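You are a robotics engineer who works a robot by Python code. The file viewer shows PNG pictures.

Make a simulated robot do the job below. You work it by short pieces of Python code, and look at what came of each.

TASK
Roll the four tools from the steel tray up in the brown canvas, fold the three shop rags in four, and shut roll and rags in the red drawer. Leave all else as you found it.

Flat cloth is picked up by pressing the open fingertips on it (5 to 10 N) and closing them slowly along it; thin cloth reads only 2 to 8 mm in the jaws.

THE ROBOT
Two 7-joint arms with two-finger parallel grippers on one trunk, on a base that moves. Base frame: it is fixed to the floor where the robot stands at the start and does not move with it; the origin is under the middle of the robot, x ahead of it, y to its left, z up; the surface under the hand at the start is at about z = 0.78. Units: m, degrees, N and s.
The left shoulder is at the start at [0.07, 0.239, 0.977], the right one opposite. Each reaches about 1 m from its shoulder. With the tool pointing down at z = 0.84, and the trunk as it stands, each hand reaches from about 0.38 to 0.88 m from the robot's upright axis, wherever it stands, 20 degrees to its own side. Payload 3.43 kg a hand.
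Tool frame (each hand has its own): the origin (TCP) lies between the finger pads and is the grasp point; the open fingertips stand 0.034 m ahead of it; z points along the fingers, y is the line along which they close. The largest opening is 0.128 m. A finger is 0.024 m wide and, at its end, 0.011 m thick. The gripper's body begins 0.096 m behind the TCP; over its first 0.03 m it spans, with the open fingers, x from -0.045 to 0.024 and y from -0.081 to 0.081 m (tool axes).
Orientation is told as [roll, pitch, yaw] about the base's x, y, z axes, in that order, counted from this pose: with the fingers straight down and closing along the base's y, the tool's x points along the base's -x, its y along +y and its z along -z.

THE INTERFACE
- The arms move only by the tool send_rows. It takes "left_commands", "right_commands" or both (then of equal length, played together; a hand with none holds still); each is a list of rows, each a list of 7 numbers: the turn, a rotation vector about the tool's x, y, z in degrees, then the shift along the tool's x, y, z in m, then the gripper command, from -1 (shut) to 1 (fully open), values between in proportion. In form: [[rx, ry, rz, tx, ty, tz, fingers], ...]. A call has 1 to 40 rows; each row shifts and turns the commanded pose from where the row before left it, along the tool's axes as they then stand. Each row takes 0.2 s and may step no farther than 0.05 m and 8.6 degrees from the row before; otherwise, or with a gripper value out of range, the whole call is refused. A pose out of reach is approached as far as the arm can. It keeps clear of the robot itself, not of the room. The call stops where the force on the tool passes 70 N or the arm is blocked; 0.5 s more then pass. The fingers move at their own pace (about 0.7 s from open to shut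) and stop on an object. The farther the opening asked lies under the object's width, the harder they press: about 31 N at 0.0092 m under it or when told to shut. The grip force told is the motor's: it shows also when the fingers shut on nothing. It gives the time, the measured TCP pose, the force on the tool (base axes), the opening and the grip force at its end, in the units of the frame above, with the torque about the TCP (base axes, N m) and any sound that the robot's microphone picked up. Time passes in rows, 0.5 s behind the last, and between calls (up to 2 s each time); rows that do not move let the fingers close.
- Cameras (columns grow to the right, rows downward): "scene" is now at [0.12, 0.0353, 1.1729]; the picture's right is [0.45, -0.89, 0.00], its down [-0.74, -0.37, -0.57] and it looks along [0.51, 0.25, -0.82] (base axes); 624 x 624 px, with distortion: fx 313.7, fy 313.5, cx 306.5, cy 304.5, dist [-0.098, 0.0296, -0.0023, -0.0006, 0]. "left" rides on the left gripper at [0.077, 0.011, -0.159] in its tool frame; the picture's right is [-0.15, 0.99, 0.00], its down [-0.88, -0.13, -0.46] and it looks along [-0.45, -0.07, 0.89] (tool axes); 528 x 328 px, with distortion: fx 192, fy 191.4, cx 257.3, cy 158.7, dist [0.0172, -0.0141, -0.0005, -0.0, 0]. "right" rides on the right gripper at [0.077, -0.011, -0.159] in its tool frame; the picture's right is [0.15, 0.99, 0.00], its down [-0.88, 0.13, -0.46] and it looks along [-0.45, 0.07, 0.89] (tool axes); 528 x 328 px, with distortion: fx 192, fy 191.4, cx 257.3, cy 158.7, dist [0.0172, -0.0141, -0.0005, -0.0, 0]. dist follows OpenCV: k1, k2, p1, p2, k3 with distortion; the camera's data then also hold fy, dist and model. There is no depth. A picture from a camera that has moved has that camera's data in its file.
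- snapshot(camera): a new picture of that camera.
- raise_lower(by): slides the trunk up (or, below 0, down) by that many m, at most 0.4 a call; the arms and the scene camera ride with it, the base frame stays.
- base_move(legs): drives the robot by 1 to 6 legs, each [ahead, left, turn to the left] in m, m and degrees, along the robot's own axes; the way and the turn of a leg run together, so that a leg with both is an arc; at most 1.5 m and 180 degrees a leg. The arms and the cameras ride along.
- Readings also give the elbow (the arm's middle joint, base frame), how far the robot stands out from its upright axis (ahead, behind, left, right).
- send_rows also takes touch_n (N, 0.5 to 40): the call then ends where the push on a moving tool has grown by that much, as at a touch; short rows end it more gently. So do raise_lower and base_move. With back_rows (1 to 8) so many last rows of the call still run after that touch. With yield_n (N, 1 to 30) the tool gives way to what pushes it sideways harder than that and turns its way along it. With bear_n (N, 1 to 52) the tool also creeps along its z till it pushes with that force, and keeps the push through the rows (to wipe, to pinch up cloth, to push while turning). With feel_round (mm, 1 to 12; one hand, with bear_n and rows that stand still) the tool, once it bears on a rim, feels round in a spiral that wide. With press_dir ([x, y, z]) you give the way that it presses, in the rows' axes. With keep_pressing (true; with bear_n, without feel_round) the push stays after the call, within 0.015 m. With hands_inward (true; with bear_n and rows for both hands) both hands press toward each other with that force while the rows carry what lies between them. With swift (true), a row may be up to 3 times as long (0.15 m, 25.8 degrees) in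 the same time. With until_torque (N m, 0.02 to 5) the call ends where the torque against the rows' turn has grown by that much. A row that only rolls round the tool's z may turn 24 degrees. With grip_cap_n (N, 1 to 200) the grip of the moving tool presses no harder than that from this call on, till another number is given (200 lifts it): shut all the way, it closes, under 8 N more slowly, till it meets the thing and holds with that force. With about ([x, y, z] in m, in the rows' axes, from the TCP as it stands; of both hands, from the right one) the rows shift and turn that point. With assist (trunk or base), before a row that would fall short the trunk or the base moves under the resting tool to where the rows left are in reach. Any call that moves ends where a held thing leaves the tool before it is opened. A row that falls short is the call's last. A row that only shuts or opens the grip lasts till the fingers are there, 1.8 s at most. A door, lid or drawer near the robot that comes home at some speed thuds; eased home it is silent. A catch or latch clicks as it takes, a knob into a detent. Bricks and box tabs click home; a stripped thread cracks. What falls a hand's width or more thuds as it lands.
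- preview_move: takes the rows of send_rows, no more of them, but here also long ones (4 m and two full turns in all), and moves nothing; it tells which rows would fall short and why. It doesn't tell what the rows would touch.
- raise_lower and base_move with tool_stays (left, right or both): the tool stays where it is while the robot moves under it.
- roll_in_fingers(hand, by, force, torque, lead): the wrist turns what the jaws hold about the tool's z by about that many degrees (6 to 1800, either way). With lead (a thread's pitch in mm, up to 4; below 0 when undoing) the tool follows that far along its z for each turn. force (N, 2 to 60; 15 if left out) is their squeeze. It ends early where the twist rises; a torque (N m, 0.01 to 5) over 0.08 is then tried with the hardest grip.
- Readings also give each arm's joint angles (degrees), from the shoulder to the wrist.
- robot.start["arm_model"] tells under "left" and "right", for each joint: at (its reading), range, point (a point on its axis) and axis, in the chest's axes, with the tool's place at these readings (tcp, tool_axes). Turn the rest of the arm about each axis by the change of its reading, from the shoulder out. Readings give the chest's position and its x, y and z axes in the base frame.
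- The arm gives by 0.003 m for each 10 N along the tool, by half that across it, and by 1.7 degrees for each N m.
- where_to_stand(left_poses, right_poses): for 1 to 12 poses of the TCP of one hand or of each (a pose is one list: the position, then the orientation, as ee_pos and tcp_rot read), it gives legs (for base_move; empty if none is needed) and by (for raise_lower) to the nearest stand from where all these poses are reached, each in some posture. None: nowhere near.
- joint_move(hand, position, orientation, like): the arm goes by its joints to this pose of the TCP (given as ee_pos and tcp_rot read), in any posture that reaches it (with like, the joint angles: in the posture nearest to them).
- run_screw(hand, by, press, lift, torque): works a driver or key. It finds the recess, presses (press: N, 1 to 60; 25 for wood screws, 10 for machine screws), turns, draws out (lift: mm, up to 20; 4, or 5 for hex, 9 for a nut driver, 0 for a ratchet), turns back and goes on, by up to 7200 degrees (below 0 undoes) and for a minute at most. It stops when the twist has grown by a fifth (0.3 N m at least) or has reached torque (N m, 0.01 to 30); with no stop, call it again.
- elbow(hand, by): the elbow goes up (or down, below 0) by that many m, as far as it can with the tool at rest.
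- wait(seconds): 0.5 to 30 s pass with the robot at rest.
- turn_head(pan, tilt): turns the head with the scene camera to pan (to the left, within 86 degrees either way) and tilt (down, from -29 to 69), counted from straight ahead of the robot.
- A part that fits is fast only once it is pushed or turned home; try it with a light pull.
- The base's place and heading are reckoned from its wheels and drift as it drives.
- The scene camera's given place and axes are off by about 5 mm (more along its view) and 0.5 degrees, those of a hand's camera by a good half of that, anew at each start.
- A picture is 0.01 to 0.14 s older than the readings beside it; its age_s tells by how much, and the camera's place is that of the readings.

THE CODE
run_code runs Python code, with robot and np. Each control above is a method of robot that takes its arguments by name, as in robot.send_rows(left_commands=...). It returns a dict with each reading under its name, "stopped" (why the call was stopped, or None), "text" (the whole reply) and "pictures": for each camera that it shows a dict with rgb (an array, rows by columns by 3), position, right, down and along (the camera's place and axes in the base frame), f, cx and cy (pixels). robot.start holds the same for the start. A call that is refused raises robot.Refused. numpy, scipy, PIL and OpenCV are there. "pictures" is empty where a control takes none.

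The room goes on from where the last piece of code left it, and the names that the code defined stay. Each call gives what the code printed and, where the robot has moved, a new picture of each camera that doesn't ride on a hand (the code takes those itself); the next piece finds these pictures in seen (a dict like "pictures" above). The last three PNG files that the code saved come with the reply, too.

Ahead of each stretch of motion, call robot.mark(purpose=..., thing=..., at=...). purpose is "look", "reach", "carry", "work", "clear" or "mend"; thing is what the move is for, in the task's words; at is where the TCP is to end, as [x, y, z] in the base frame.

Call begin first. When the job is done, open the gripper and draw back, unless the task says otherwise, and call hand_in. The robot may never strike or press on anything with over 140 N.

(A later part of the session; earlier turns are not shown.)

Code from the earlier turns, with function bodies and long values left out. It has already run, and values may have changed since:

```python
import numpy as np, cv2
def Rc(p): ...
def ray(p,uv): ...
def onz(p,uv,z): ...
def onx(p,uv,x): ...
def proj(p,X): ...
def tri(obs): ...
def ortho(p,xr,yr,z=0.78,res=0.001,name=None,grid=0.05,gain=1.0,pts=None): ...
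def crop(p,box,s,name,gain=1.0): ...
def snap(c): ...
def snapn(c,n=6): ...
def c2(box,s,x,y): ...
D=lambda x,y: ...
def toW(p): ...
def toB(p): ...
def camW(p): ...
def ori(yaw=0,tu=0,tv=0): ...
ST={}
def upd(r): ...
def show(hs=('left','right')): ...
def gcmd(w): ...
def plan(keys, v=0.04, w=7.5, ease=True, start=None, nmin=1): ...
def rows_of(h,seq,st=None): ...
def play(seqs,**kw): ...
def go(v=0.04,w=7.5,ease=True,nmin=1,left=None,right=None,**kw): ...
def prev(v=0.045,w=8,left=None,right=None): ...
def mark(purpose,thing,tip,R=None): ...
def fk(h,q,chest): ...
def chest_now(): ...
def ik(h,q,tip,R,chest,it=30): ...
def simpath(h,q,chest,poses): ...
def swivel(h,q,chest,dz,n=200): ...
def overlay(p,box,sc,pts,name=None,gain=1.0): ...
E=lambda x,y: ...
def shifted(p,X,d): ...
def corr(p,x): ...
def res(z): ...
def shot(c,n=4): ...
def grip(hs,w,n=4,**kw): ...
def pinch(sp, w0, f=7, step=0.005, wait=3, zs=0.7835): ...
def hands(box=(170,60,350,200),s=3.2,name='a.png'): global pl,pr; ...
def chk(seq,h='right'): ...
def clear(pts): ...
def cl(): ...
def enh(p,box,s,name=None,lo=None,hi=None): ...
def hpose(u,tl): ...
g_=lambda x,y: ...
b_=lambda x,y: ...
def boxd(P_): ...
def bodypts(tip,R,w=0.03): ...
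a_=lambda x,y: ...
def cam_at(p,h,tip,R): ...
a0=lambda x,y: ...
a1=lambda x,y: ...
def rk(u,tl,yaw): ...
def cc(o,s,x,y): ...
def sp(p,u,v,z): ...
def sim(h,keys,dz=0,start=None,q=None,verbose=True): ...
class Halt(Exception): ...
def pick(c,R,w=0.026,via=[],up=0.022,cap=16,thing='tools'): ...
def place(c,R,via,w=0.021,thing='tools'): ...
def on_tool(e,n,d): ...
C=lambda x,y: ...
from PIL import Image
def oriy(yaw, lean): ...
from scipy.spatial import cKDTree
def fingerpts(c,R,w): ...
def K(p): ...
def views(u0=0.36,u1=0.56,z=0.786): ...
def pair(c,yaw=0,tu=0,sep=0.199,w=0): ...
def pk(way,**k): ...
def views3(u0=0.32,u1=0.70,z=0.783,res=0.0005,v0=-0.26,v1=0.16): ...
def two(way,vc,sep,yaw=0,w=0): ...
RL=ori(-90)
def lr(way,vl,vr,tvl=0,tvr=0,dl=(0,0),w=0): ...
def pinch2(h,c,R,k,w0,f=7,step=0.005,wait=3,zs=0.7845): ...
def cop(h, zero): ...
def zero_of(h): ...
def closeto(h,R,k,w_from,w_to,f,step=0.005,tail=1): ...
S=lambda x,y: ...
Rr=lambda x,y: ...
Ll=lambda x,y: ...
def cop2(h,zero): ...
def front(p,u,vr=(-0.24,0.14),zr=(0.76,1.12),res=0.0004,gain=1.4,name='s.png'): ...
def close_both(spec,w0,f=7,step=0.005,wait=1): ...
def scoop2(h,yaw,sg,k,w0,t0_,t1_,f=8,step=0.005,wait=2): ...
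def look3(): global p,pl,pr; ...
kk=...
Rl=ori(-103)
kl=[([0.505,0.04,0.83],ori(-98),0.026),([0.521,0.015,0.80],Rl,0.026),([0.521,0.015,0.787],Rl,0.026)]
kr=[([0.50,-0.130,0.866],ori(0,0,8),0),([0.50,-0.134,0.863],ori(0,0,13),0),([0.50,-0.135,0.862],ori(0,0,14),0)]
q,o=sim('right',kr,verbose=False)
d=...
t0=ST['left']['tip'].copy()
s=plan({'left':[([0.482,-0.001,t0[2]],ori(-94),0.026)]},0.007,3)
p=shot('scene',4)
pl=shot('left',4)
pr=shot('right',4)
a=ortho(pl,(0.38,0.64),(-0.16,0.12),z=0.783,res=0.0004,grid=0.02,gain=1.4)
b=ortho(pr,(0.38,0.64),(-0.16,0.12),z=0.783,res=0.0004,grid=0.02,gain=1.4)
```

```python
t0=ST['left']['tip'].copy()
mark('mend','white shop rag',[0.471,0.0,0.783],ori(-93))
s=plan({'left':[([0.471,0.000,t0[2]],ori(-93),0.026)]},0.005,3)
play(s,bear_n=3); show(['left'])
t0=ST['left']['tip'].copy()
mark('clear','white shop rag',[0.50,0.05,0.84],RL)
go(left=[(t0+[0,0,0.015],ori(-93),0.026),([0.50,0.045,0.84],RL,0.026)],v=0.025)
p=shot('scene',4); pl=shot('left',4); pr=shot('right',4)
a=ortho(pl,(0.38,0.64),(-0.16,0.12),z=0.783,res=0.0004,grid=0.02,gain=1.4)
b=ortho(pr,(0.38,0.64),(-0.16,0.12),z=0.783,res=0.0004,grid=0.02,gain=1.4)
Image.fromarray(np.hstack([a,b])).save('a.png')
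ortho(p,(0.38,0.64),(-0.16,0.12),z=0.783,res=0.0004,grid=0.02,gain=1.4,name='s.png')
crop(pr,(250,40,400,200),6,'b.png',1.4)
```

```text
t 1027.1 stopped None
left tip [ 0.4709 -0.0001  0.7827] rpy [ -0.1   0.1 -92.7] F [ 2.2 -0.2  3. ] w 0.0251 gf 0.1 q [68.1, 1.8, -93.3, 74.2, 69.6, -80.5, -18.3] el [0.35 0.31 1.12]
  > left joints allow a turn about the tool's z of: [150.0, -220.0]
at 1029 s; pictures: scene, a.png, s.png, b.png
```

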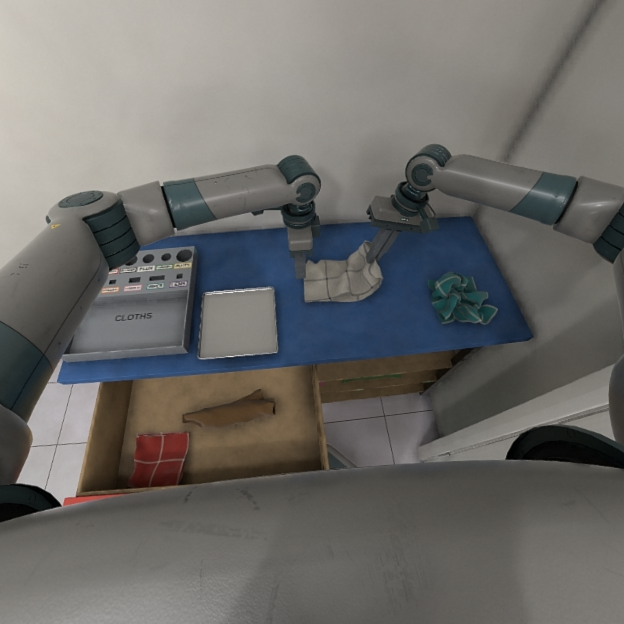

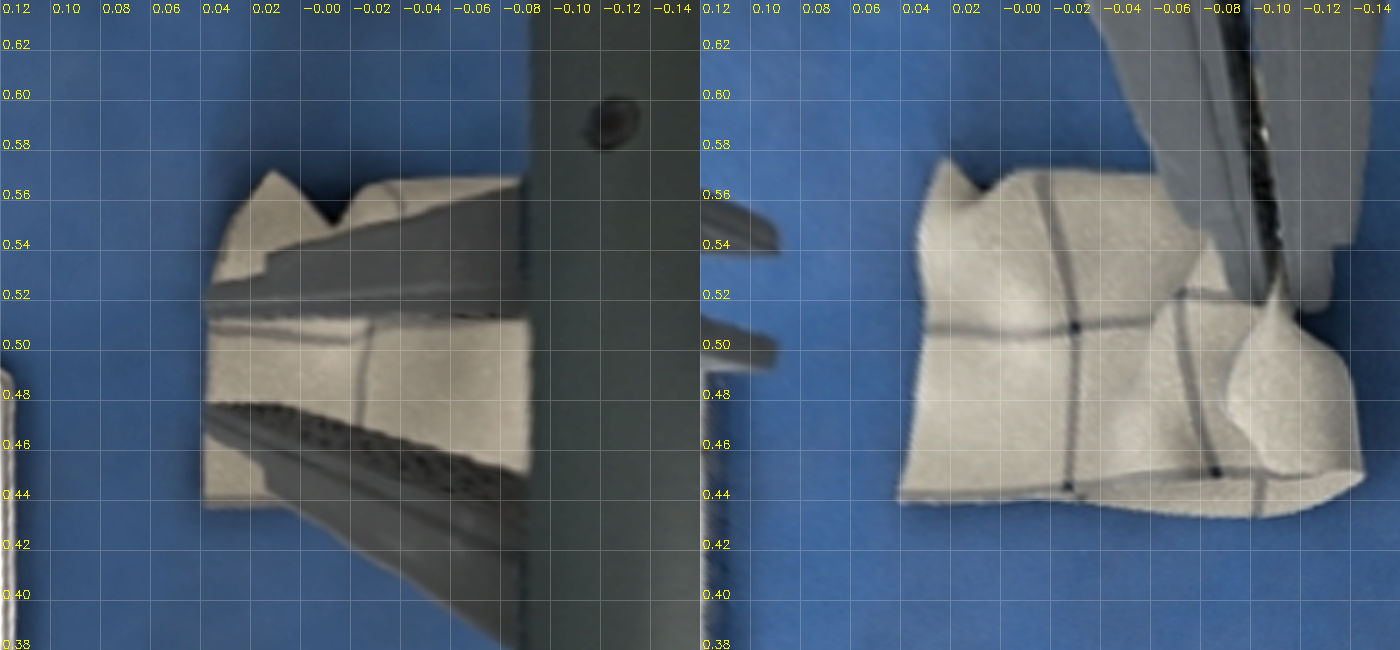

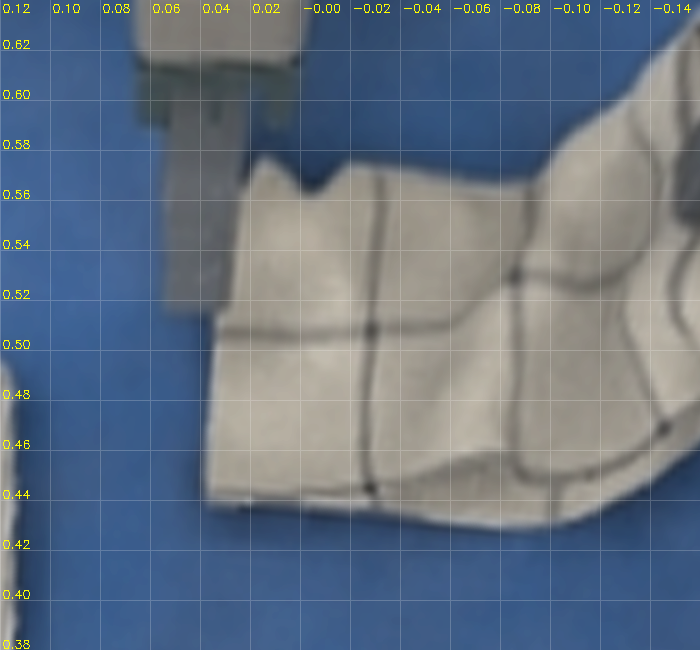

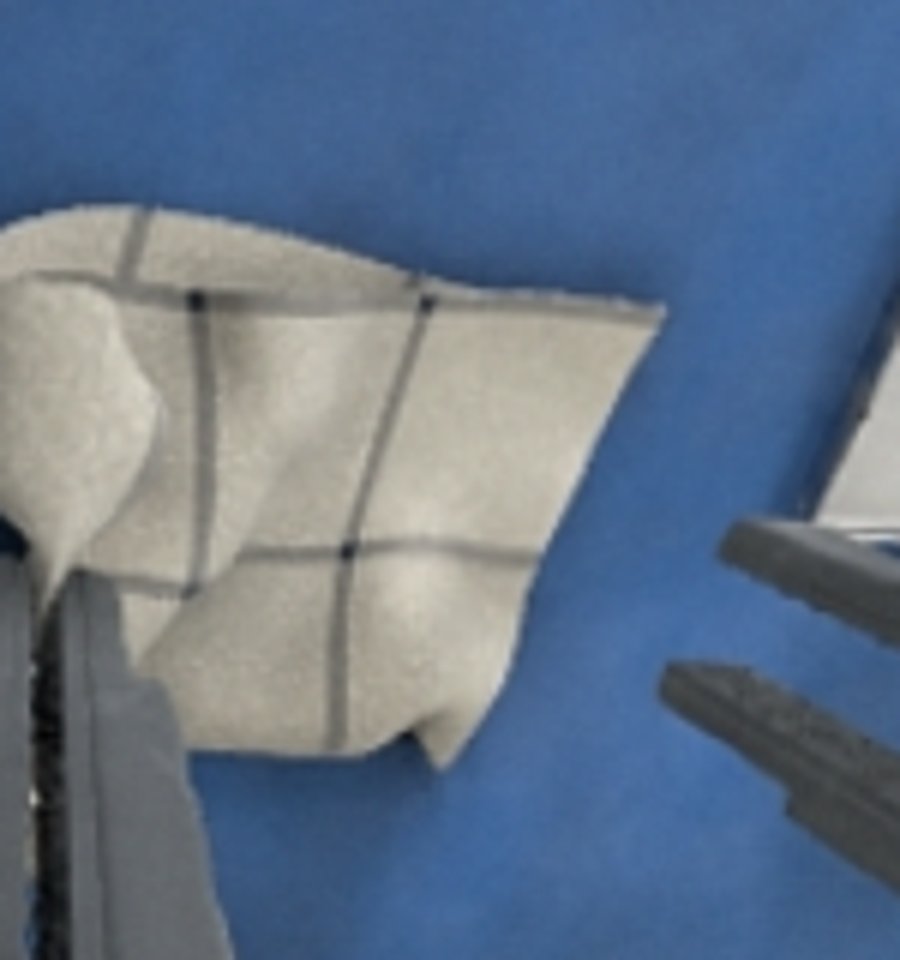

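```python
kr=[([0.502,-0.118,0.884],ori(0,0,6),0),([0.504,-0.097,0.891],ori(0,0,1),0),([0.506,-0.058,0.868],ori(0,0,-3),0),([0.506,-0.025,0.833],ori(0,0,-4),0),([0.506,-0.008,0.809],ori(0,0,-4),0),([0.506,-0.001,0.799],ori(0,0,-4),0)]
kl=[([0.49,0.09,0.86],RL,0.026),([0.485,0.125,0.872],RL,0.026),([0.478,0.17,0.885],RL,0.026),([0.472,0.21,0.893],RL,0.026),([0.468,0.235,0.897],RL,0.026),([0.466,0.245,0.90],RL,0.026)]
mark('work','white shop rag',kr[-1][0],kr[-1][1])
go(right=kr,left=kl,v=0.018,w=4); show(); cl()
p=shot('scene',4); pr=shot('right',4)
a=ortho(p,(0.38,0.64),(-0.16,0.12),z=0.786,res=0.0004,grid=0.02,gain=1.4)
b=ortho(pr,(0.38,0.64),(-0.16,0.12),z=0.786,res=0.0004,grid=0.02,gain=1.4)
Image.fromarray(np.hstack([a,b])).save('a.png')
```

```text
t 1032.9 stopped None
left tip [0.4655 0.2448 0.9008] rpy [ -0.1  -0.  -89.9] F [ 0.4 -0.2 -0.2] w 0.0251 gf 0.1 q [76.1, 34.6, -87.7, 103.9, 77.4, -87.2, -20.8] el [0.31 0.55 1.2 ]
right tip [ 0.5054 -0.0013  0.7994] rpy [-3.8  0.1  0.2] F [0.2 0.  1.3] w 0.003 gf 31.5 q [71.5, 21.1, -94.3, 85.3, 71.7, -81.4, 67.1] el [ 0.34 -0.27  1.15]
  > left joints allow a turn about the tool's z of: [150.0, -200.0]
  > right joints allow a turn about the tool's z of: [110.0, -240.0]
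clear now 0.149 stands out [0.67, 0.3, 0.52, 0.44] chest [-0.1116  0.0884  1.2843]
at 1033 s; pictures: scene, a.png
```

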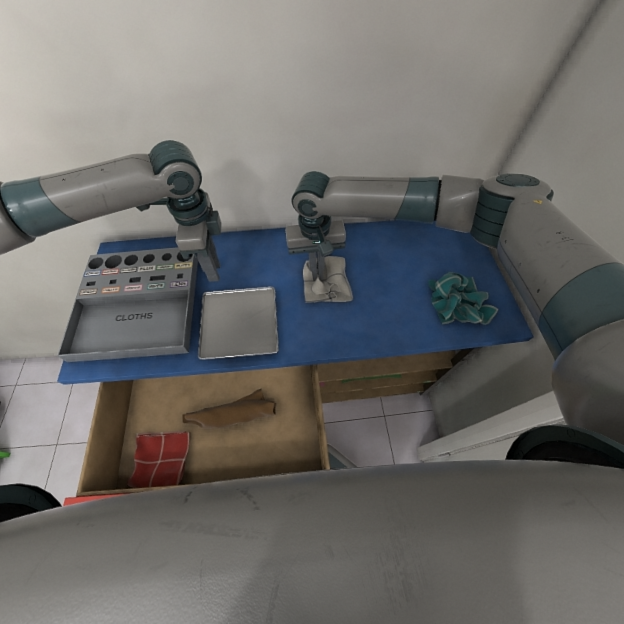

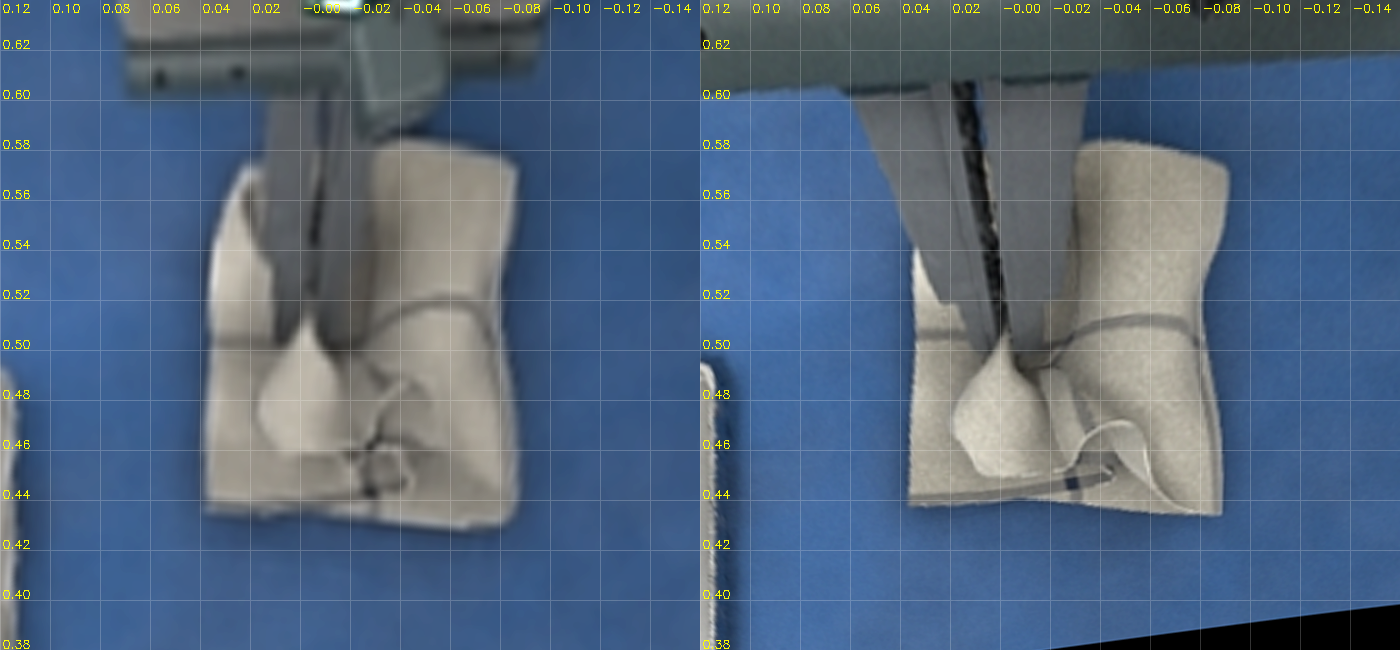

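```python
R_=ori(0,0,-4)
mark('clear','white shop rag',[0.506,0.03,0.84],R_)
go(right=[([0.506,0.007,0.798],R_,0.022),([0.506,0.010,0.796],R_,0.022)],v=0.006,nmin=3)
go(right=[([0.506,0.038,0.795],R_,0.022),([0.506,0.047,0.803],R_,0.024),([0.506,0.04,0.83],R_,0.04),([0.506,0.02,0.84],ori(0,0,-5),0.056)],v=0.013); show(['right'])
p=shot('scene',4); pr=shot('right',4)
a=ortho(p,(0.38,0.64),(-0.16,0.12),z=0.786,res=0.0004,grid=0.02,gain=1.4)
b=ortho(pr,(0.38,0.64),(-0.16,0.12),z=0.786,res=0.0004,grid=0.02,gain=1.4)
Image.fromarray(np.hstack([a,b])).save('a.png')
crop(pr,(130,30,350,220),5,'b.png',1.4)
```

```text
t 1036.4 stopped None
right tip [0.5058 0.0206 0.8397] rpy [-4.9 -0.2 -0.3] F [ 0.8 -0.2  0.8] w 0.0562 gf 0.2 q [74.7, 18.9, -93.3, 86.8, 73.8, -85.5, 70.3] el [ 0.35 -0.26  1.17]
  > right joints allow a turn about the tool's z of: [120.0, -240.0]
at 1036 s; pictures: scene, a.png, b.png
```

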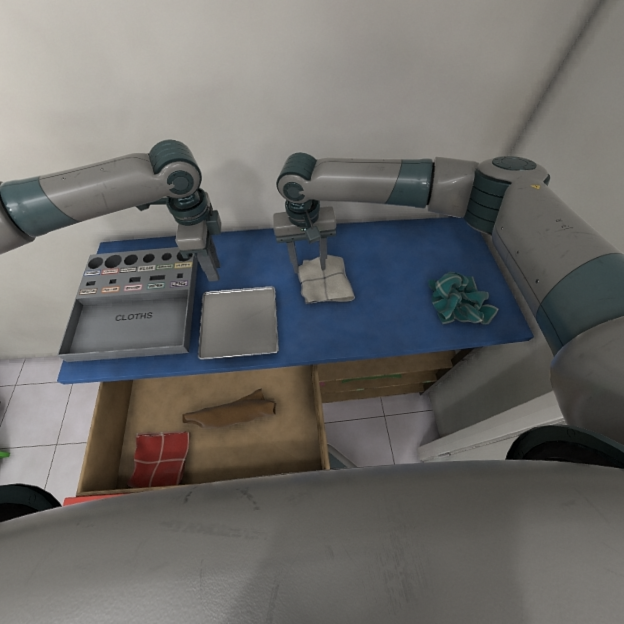

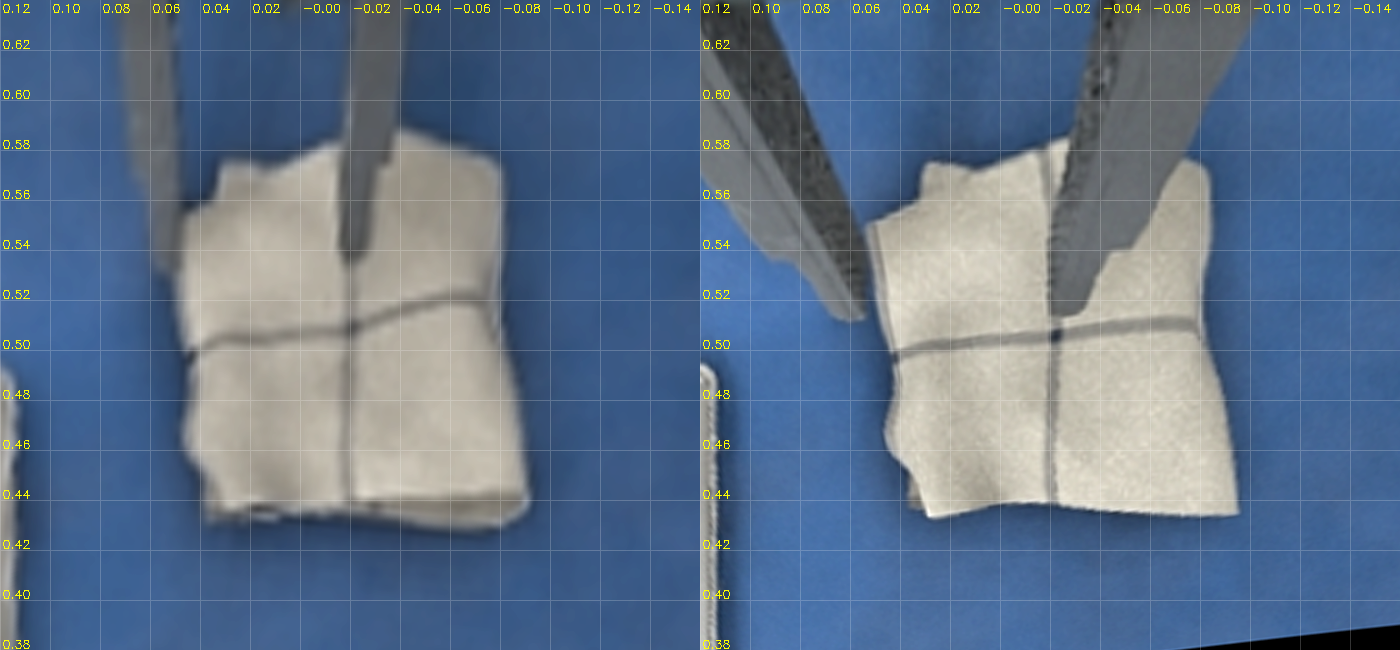

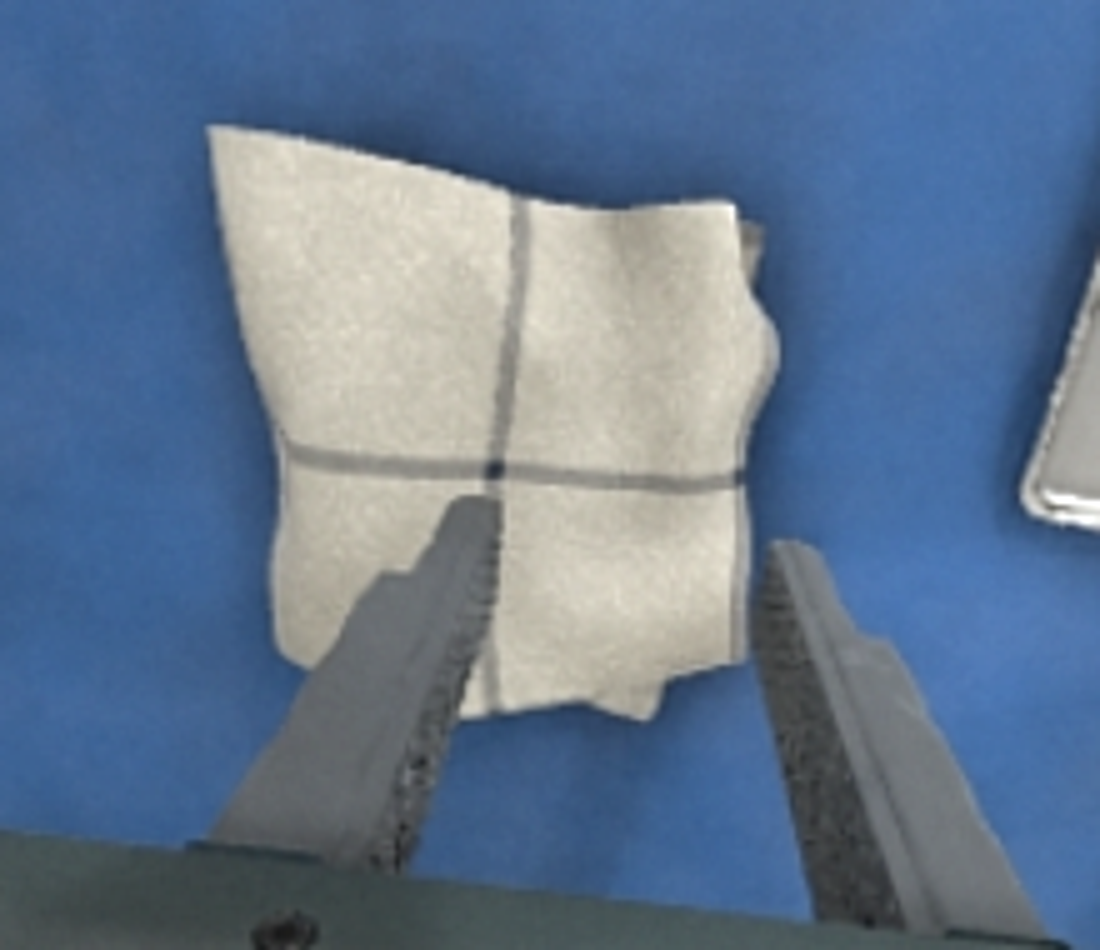

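```python
Rr_=ori(0,0,-4.4); cR=[0.503,0.022]
mark('reach','white shop rag',cR+[0.783],Rr_)
go(right=[(cR+[0.80],Rr_,0.056),(cR+[0.787],Rr_,0.056)],v=0.016)
ZR=zero_of('right'); tr=ST['right']['tip'].copy()
mark('work','white shop rag',cR+[0.783],Rr_)
play({'right':[(tr,Rr_,0.056)]*6},bear_n=8,keep_pressing=True); show(['right']); print(cop2('right',ZR))
pr=shot('right'); crop(pr,(130,30,350,220),5,'a.png',1.4)
```

```text
t 1039.1 stopped None
right tip [0.5028 0.0217 0.7826] rpy [-4.   0.  -0.3] F [-0.3 -0.9  8.2] w 0.0559 gf 0.1 q [69.8, 18.0, -94.2, 82.6, 70.2, -81.1, 68.2] el [ 0.35 -0.25  1.14]
  > right joints allow a turn about the tool's z of: [110.0, -240.0]
(0.0297, array([-0.7, -1.1,  7.4]))
at 1039 s; pictures: scene, a.png
```

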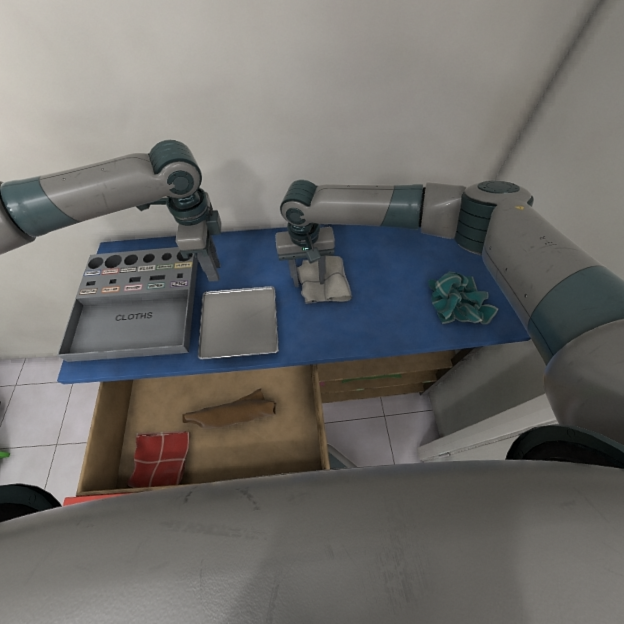

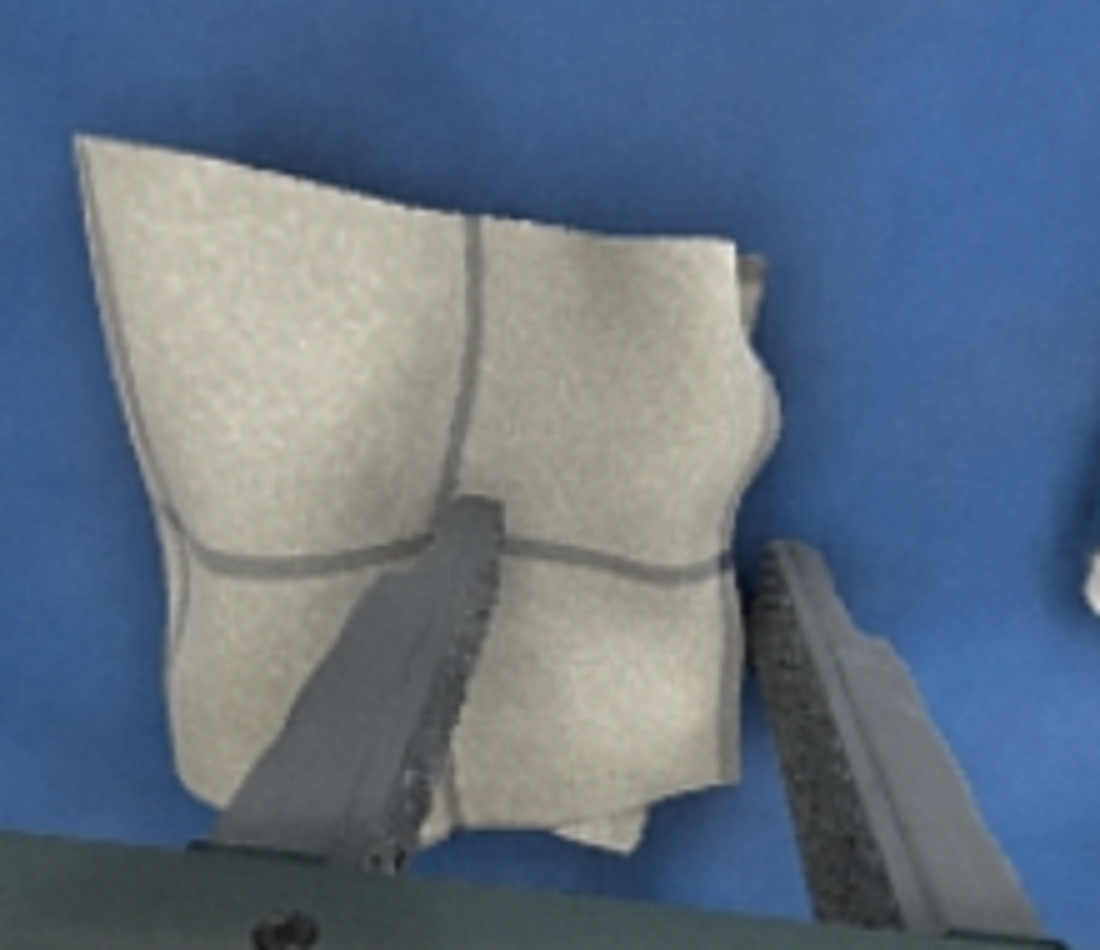

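```python
def scoopT(h,yaw,sg,k,w0,t,cap,f=8,step=0.005,wait=1,off=0.3):
    n=int(np.ceil(w0/step)); ws=[w0]*wait+list(np.linspace(w0,0,n+1)[1:])+[0,0]
    tip0=ST[h]['tip'].copy(); y=ori(yaw)[:,1]; seq=[]
    for w_ in ws:
        tl_=min(cap,np.degrees(np.arctan(t/(w_+0.014)))+off)
        seq.append((tip0+k*y*(w0-max(w_,0.008))/2,ori(yaw,0,sg*tl_),w_))
    play({h:seq},bear_n=f); show([h])
scoopT('right',0,-1,-1,0.056,0.0044,7.0)
tr=ST['right']['tip'].copy()
mark('carry','white shop rag',tr+[0,-0.012,0.05],ori(0))
go(right=[(tr+[0,-0.012,0.05],ori(0),0)],v=0.016); show(['right'])
p=shot('scene'); pr=shot('right'); crop(pr,(150,30,370,210),5,'a.png',1.4); crop(p,(280,225,380,315),11,'s.png',1.3)
```

```text
t 1047.2 stopped None
right tip [ 0.5036 -0.0004  0.7835] rpy [-7.   0.1  0.2] F [0.8 3.2 7.4] w 0.0065 gf 5.3 q [70.2, 18.9, -94.9, 82.9, 69.5, -83.3, 67.5] el [ 0.34 -0.26  1.14]
  > right joints allow a turn about the tool's z of: [110.0, -240.0]
t 1048.6 stopped None
right tip [ 0.5028 -0.0149  0.8304] rpy [-0.5 -0.2 -0.2] F [0.2 0.4 1.3] w 0.0034 gf 30.6 q [71.9, 25.6, -90.3, 90.5, 72.9, -82.4, 66.6] el [ 0.34 -0.3   1.16]
  > right joints allow a turn about the tool's z of: [110.0, -240.0]
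at 1049 s; pictures: scene, a.png, s.png
```

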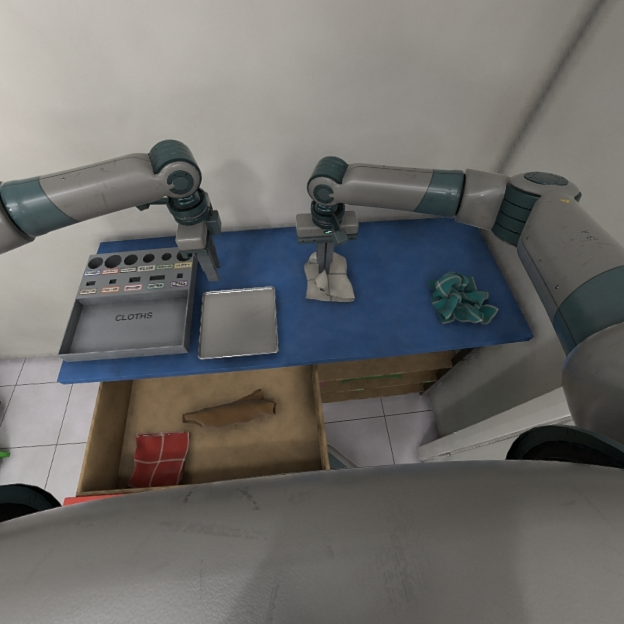

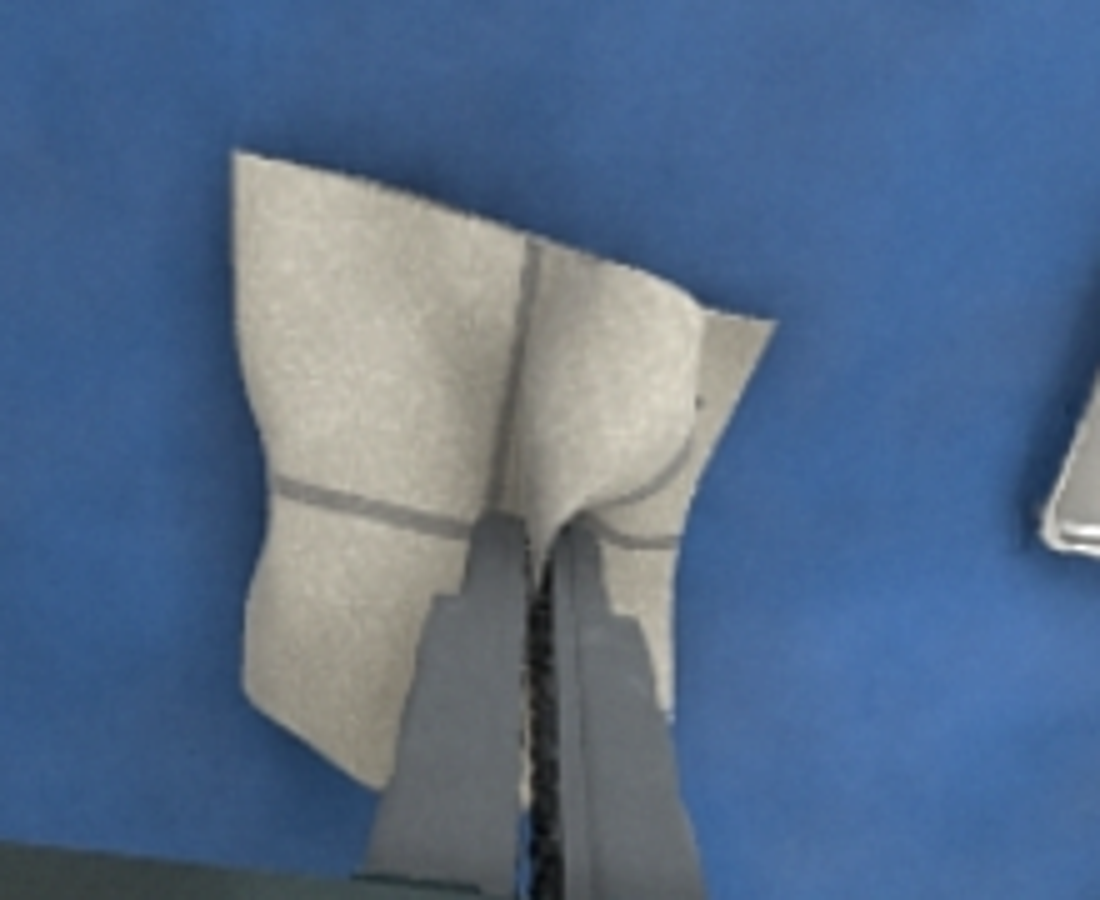

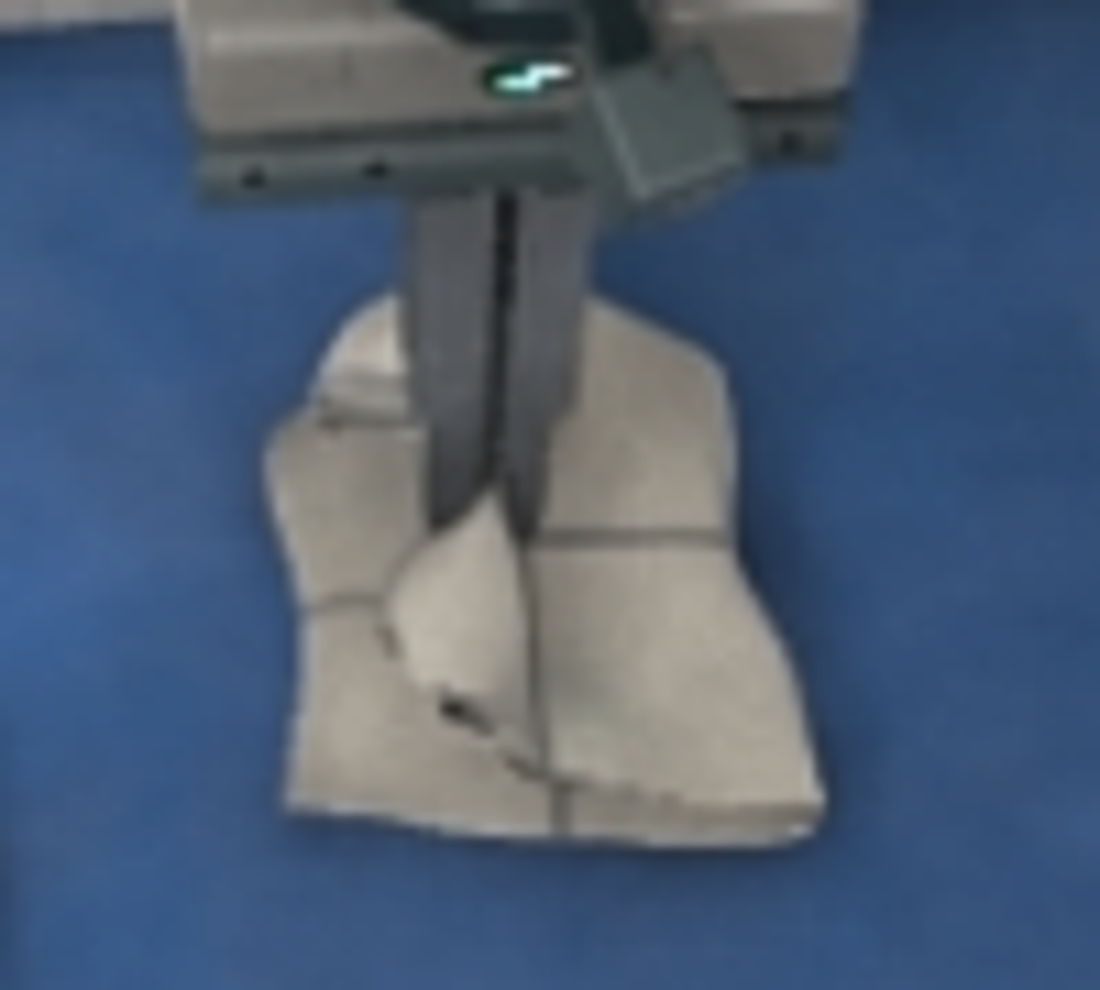

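```python
p=shot('scene',8); pr=shot('right',8)
S=lambda x,y:(p,c2((280,225),11,x,y)); Rr=lambda x,y:(pr,c2((150,30),5,x,y))
print('L1 edge stripe',tri([S(300,612),Rr(682,542)]))
print('L1 stripe near finger',tri([S(375,598),Rr(610,535)]))
print('L1 corner',tri([S(285,808),Rr(777,322)]))
print('spine stripe',tri([S(730,540),Rr(275,487)]))
print('spine near corner',tri([S(826,800),Rr(233,152)]))
crop(pr,(230,70,320,190),9,'a.png',1.5); crop(p,(295,245,345,310),16,'s.png',1.4)
```

```text
L1 edge stripe (array([0.5108, 0.026 , 0.7764]), [array([-0., -0.]), array([-0.1, -0.1])])
L1 stripe near finger (array([0.5115, 0.0067, 0.7783]), [array([0.2, 0.1]), array([0.3, 0.3])])
L1 corner (array([0.4505, 0.0355, 0.7818]), [array([-0.1, -0. ]), array([-0.1, -0.1])])
spine stripe (array([ 0.5004, -0.0766,  0.8074]), [array([-0.,  0.]), array([-0., -0.])])
spine near corner (array([ 0.4322, -0.0896,  0.7956]), [array([-0.,  0.]), array([-0.1, -0. ])])
at 1049 s; pictures: a.png, s.png
```

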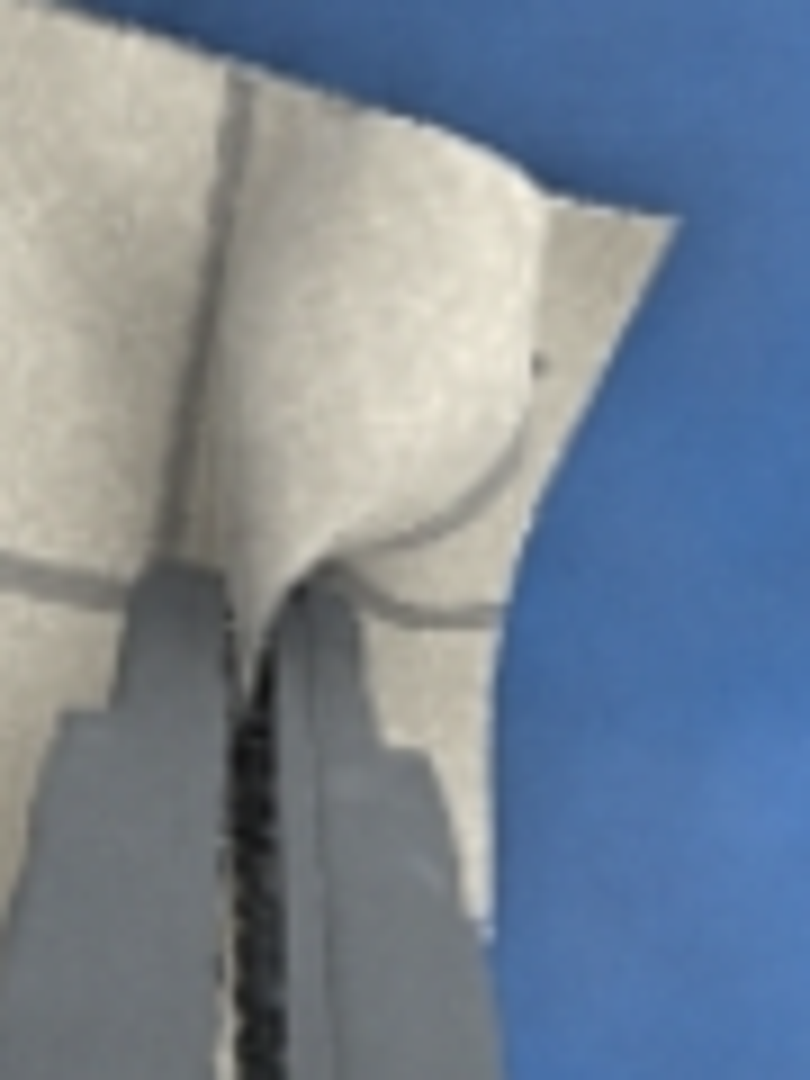

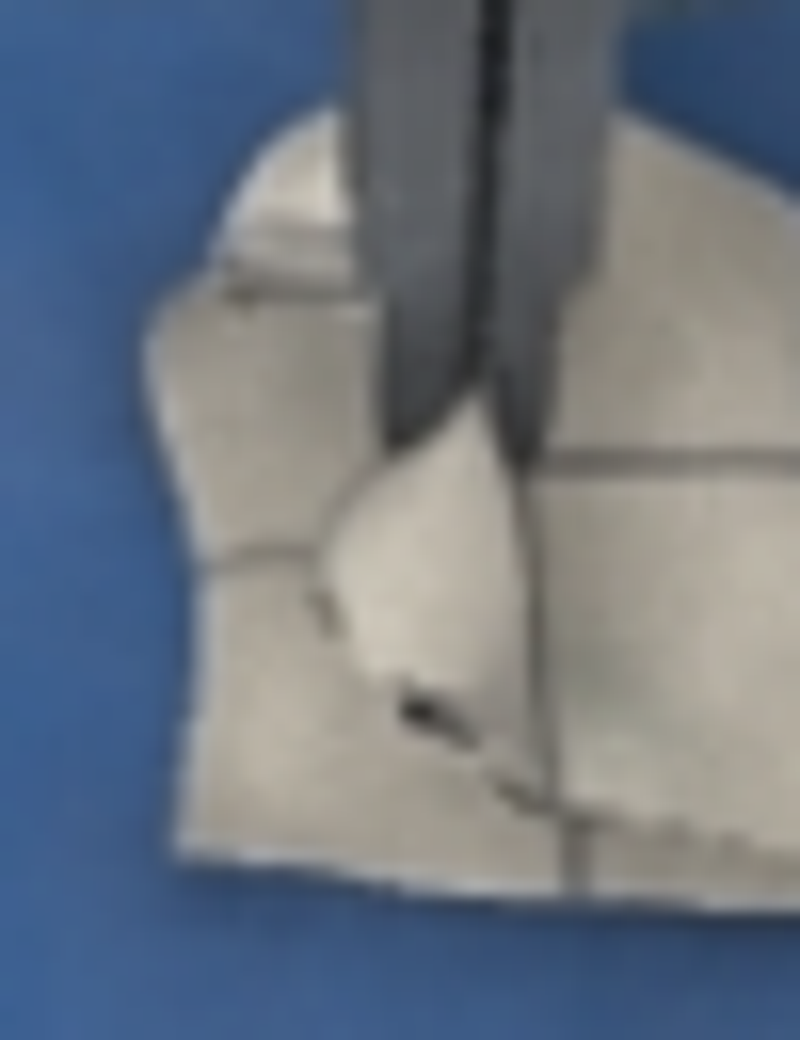

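```python
R_=ori(0,0,-4)
mark('mend','white shop rag',[0.503,0.03,0.795],R_)
go(right=[([0.503,-0.009,0.81],ori(0,0,-2),0),([0.503,-0.005,0.797],R_,0)],v=0.013)
go(right=[([0.503,0.003,0.796],R_,0.022),([0.503,0.006,0.794],R_,0.022)],v=0.006,nmin=3)
go(right=[([0.503,0.036,0.793],R_,0.022),([0.504,0.046,0.802],R_,0.024),([0.52,0.035,0.835],ori(25),0.035),([0.562,-0.02,0.845],ori(90,-2),0.046)],v=0.016); show(['right'])
p=shot('scene',4); pr=shot('right',4)
a=ortho(p,(0.38,0.64),(-0.16,0.12),z=0.788,res=0.0004,grid=0.02,gain=1.4)
b=ortho(pr,(0.38,0.64),(-0.16,0.12),z=0.788,res=0.0004,grid=0.02,gain=1.4)
Image.fromarray(np.hstack([a,b])).save('a.png')
crop(pr,(190,50,390,220),5,'b.png',1.4); crop(p,(280,225,380,315),11,'s.png',1.3)
```

```text
t 1054.9 stopped None
right tip [ 0.5618 -0.0189  0.8442] rpy [ 2.4  0.  89.9] F [0.2 0.1 0.8] w 0.0464 gf 0.0 q [77.0, 21.1, -93.9, 75.0, 82.1, -79.8, -34.6] el [ 0.36 -0.27  1.19]
  > right joints allow a turn about the tool's z of: [210.0, -130.0]
at 1055 s; pictures: scene, a.png, b.png, s.png
```

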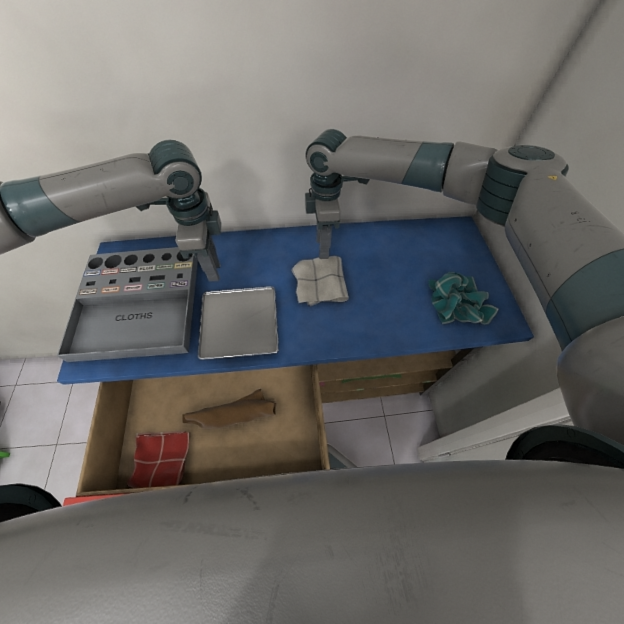

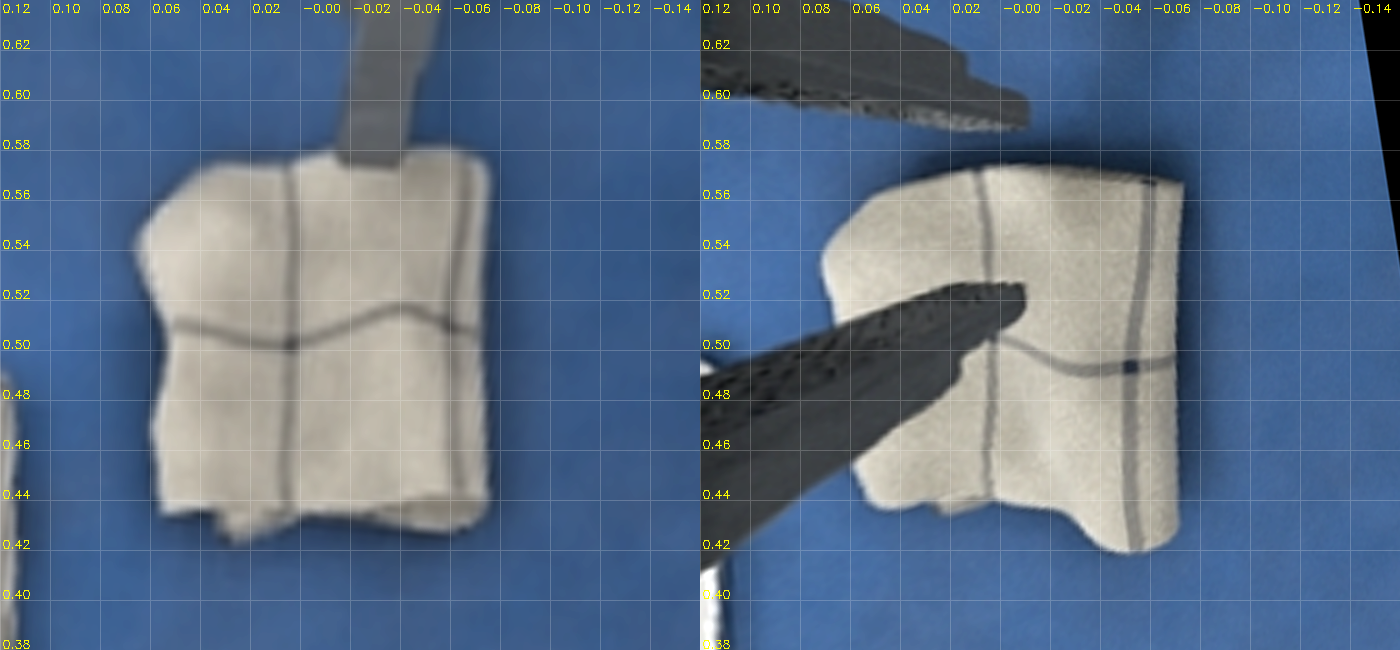

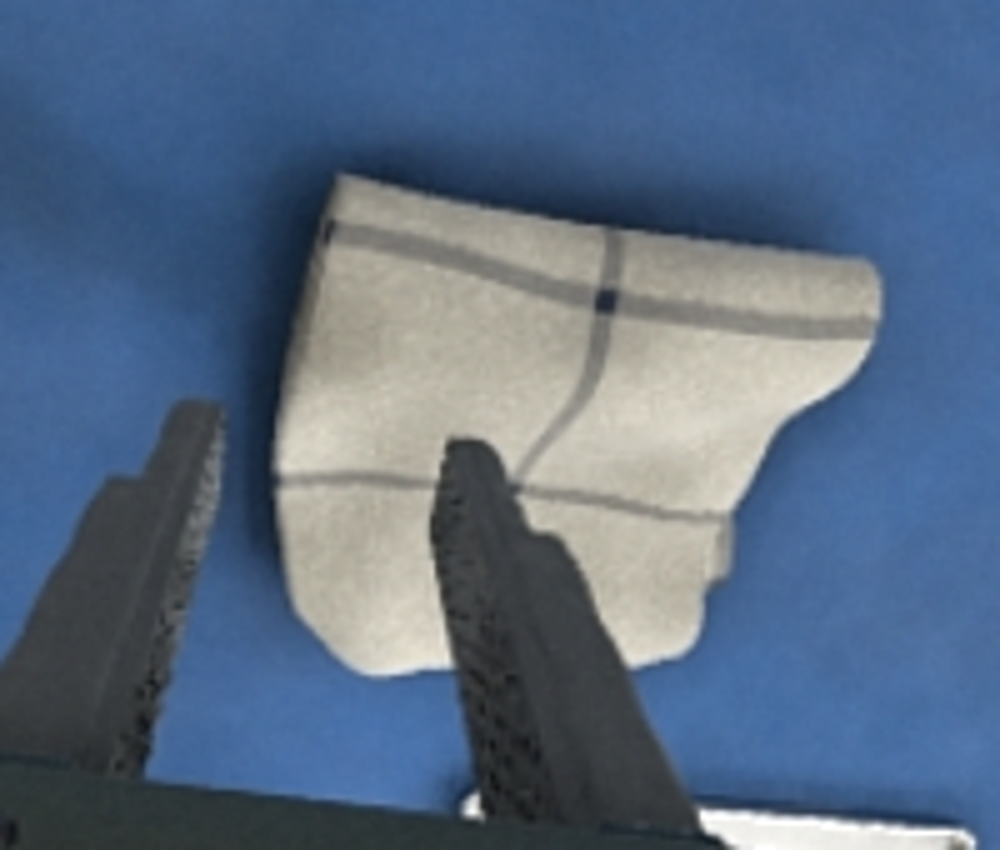

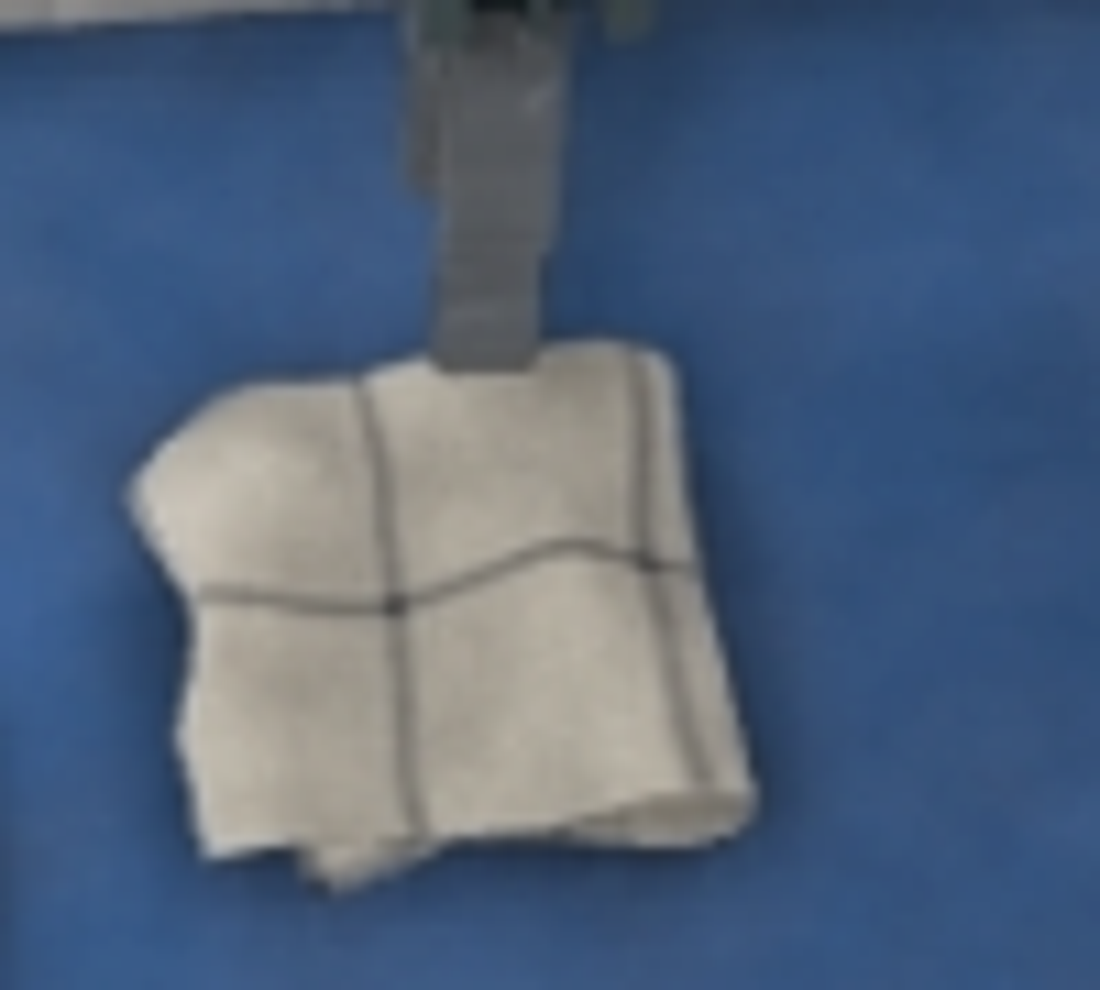

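```python
R_=ori(90)
mark('mend','white shop rag',[0.505,-0.03,0.786],R_)
go(right=[([0.515,-0.028,0.825],R_,0.046),([0.505,-0.03,0.80],R_,0.046),([0.505,-0.03,0.790],R_,0.046)],v=0.018)
t0=ST['right']['tip'].copy()
mark('mend','white shop rag',[0.505,-0.055,0.786],R_)
s=plan({'right':[([0.505,-0.055,t0[2]],R_,0.046)]},0.006,3)
s['right']=[(t0,R_,0.046)]*4+s['right']
play(s,bear_n=2.5); show(['right'])
p=shot('scene',4); pr=shot('right',4)
a=ortho(p,(0.38,0.64),(-0.16,0.12),z=0.788,res=0.0004,grid=0.02,gain=1.4)
b=ortho(pr,(0.38,0.64),(-0.16,0.12),z=0.788,res=0.0004,grid=0.02,gain=1.4)
Image.fromarray(np.hstack([a,b])).save('a.png')
crop(p,(280,225,380,315),11,'s.png',1.3)
```

```text
t 1060.3 stopped None
right tip [ 0.5048 -0.0552  0.7897] rpy [-0.1 -0.4 90.4] F [0.7 0.5 2. ] w 0.0467 gf 0.0 q [72.4, 29.2, -97.1, 88.7, 74.4, -73.8, -27.4] el [ 0.33 -0.33  1.16]
  > right joints allow a turn about the tool's z of: [230.0, -140.0]
at 1060 s; pictures: scene, a.png, s.png
```

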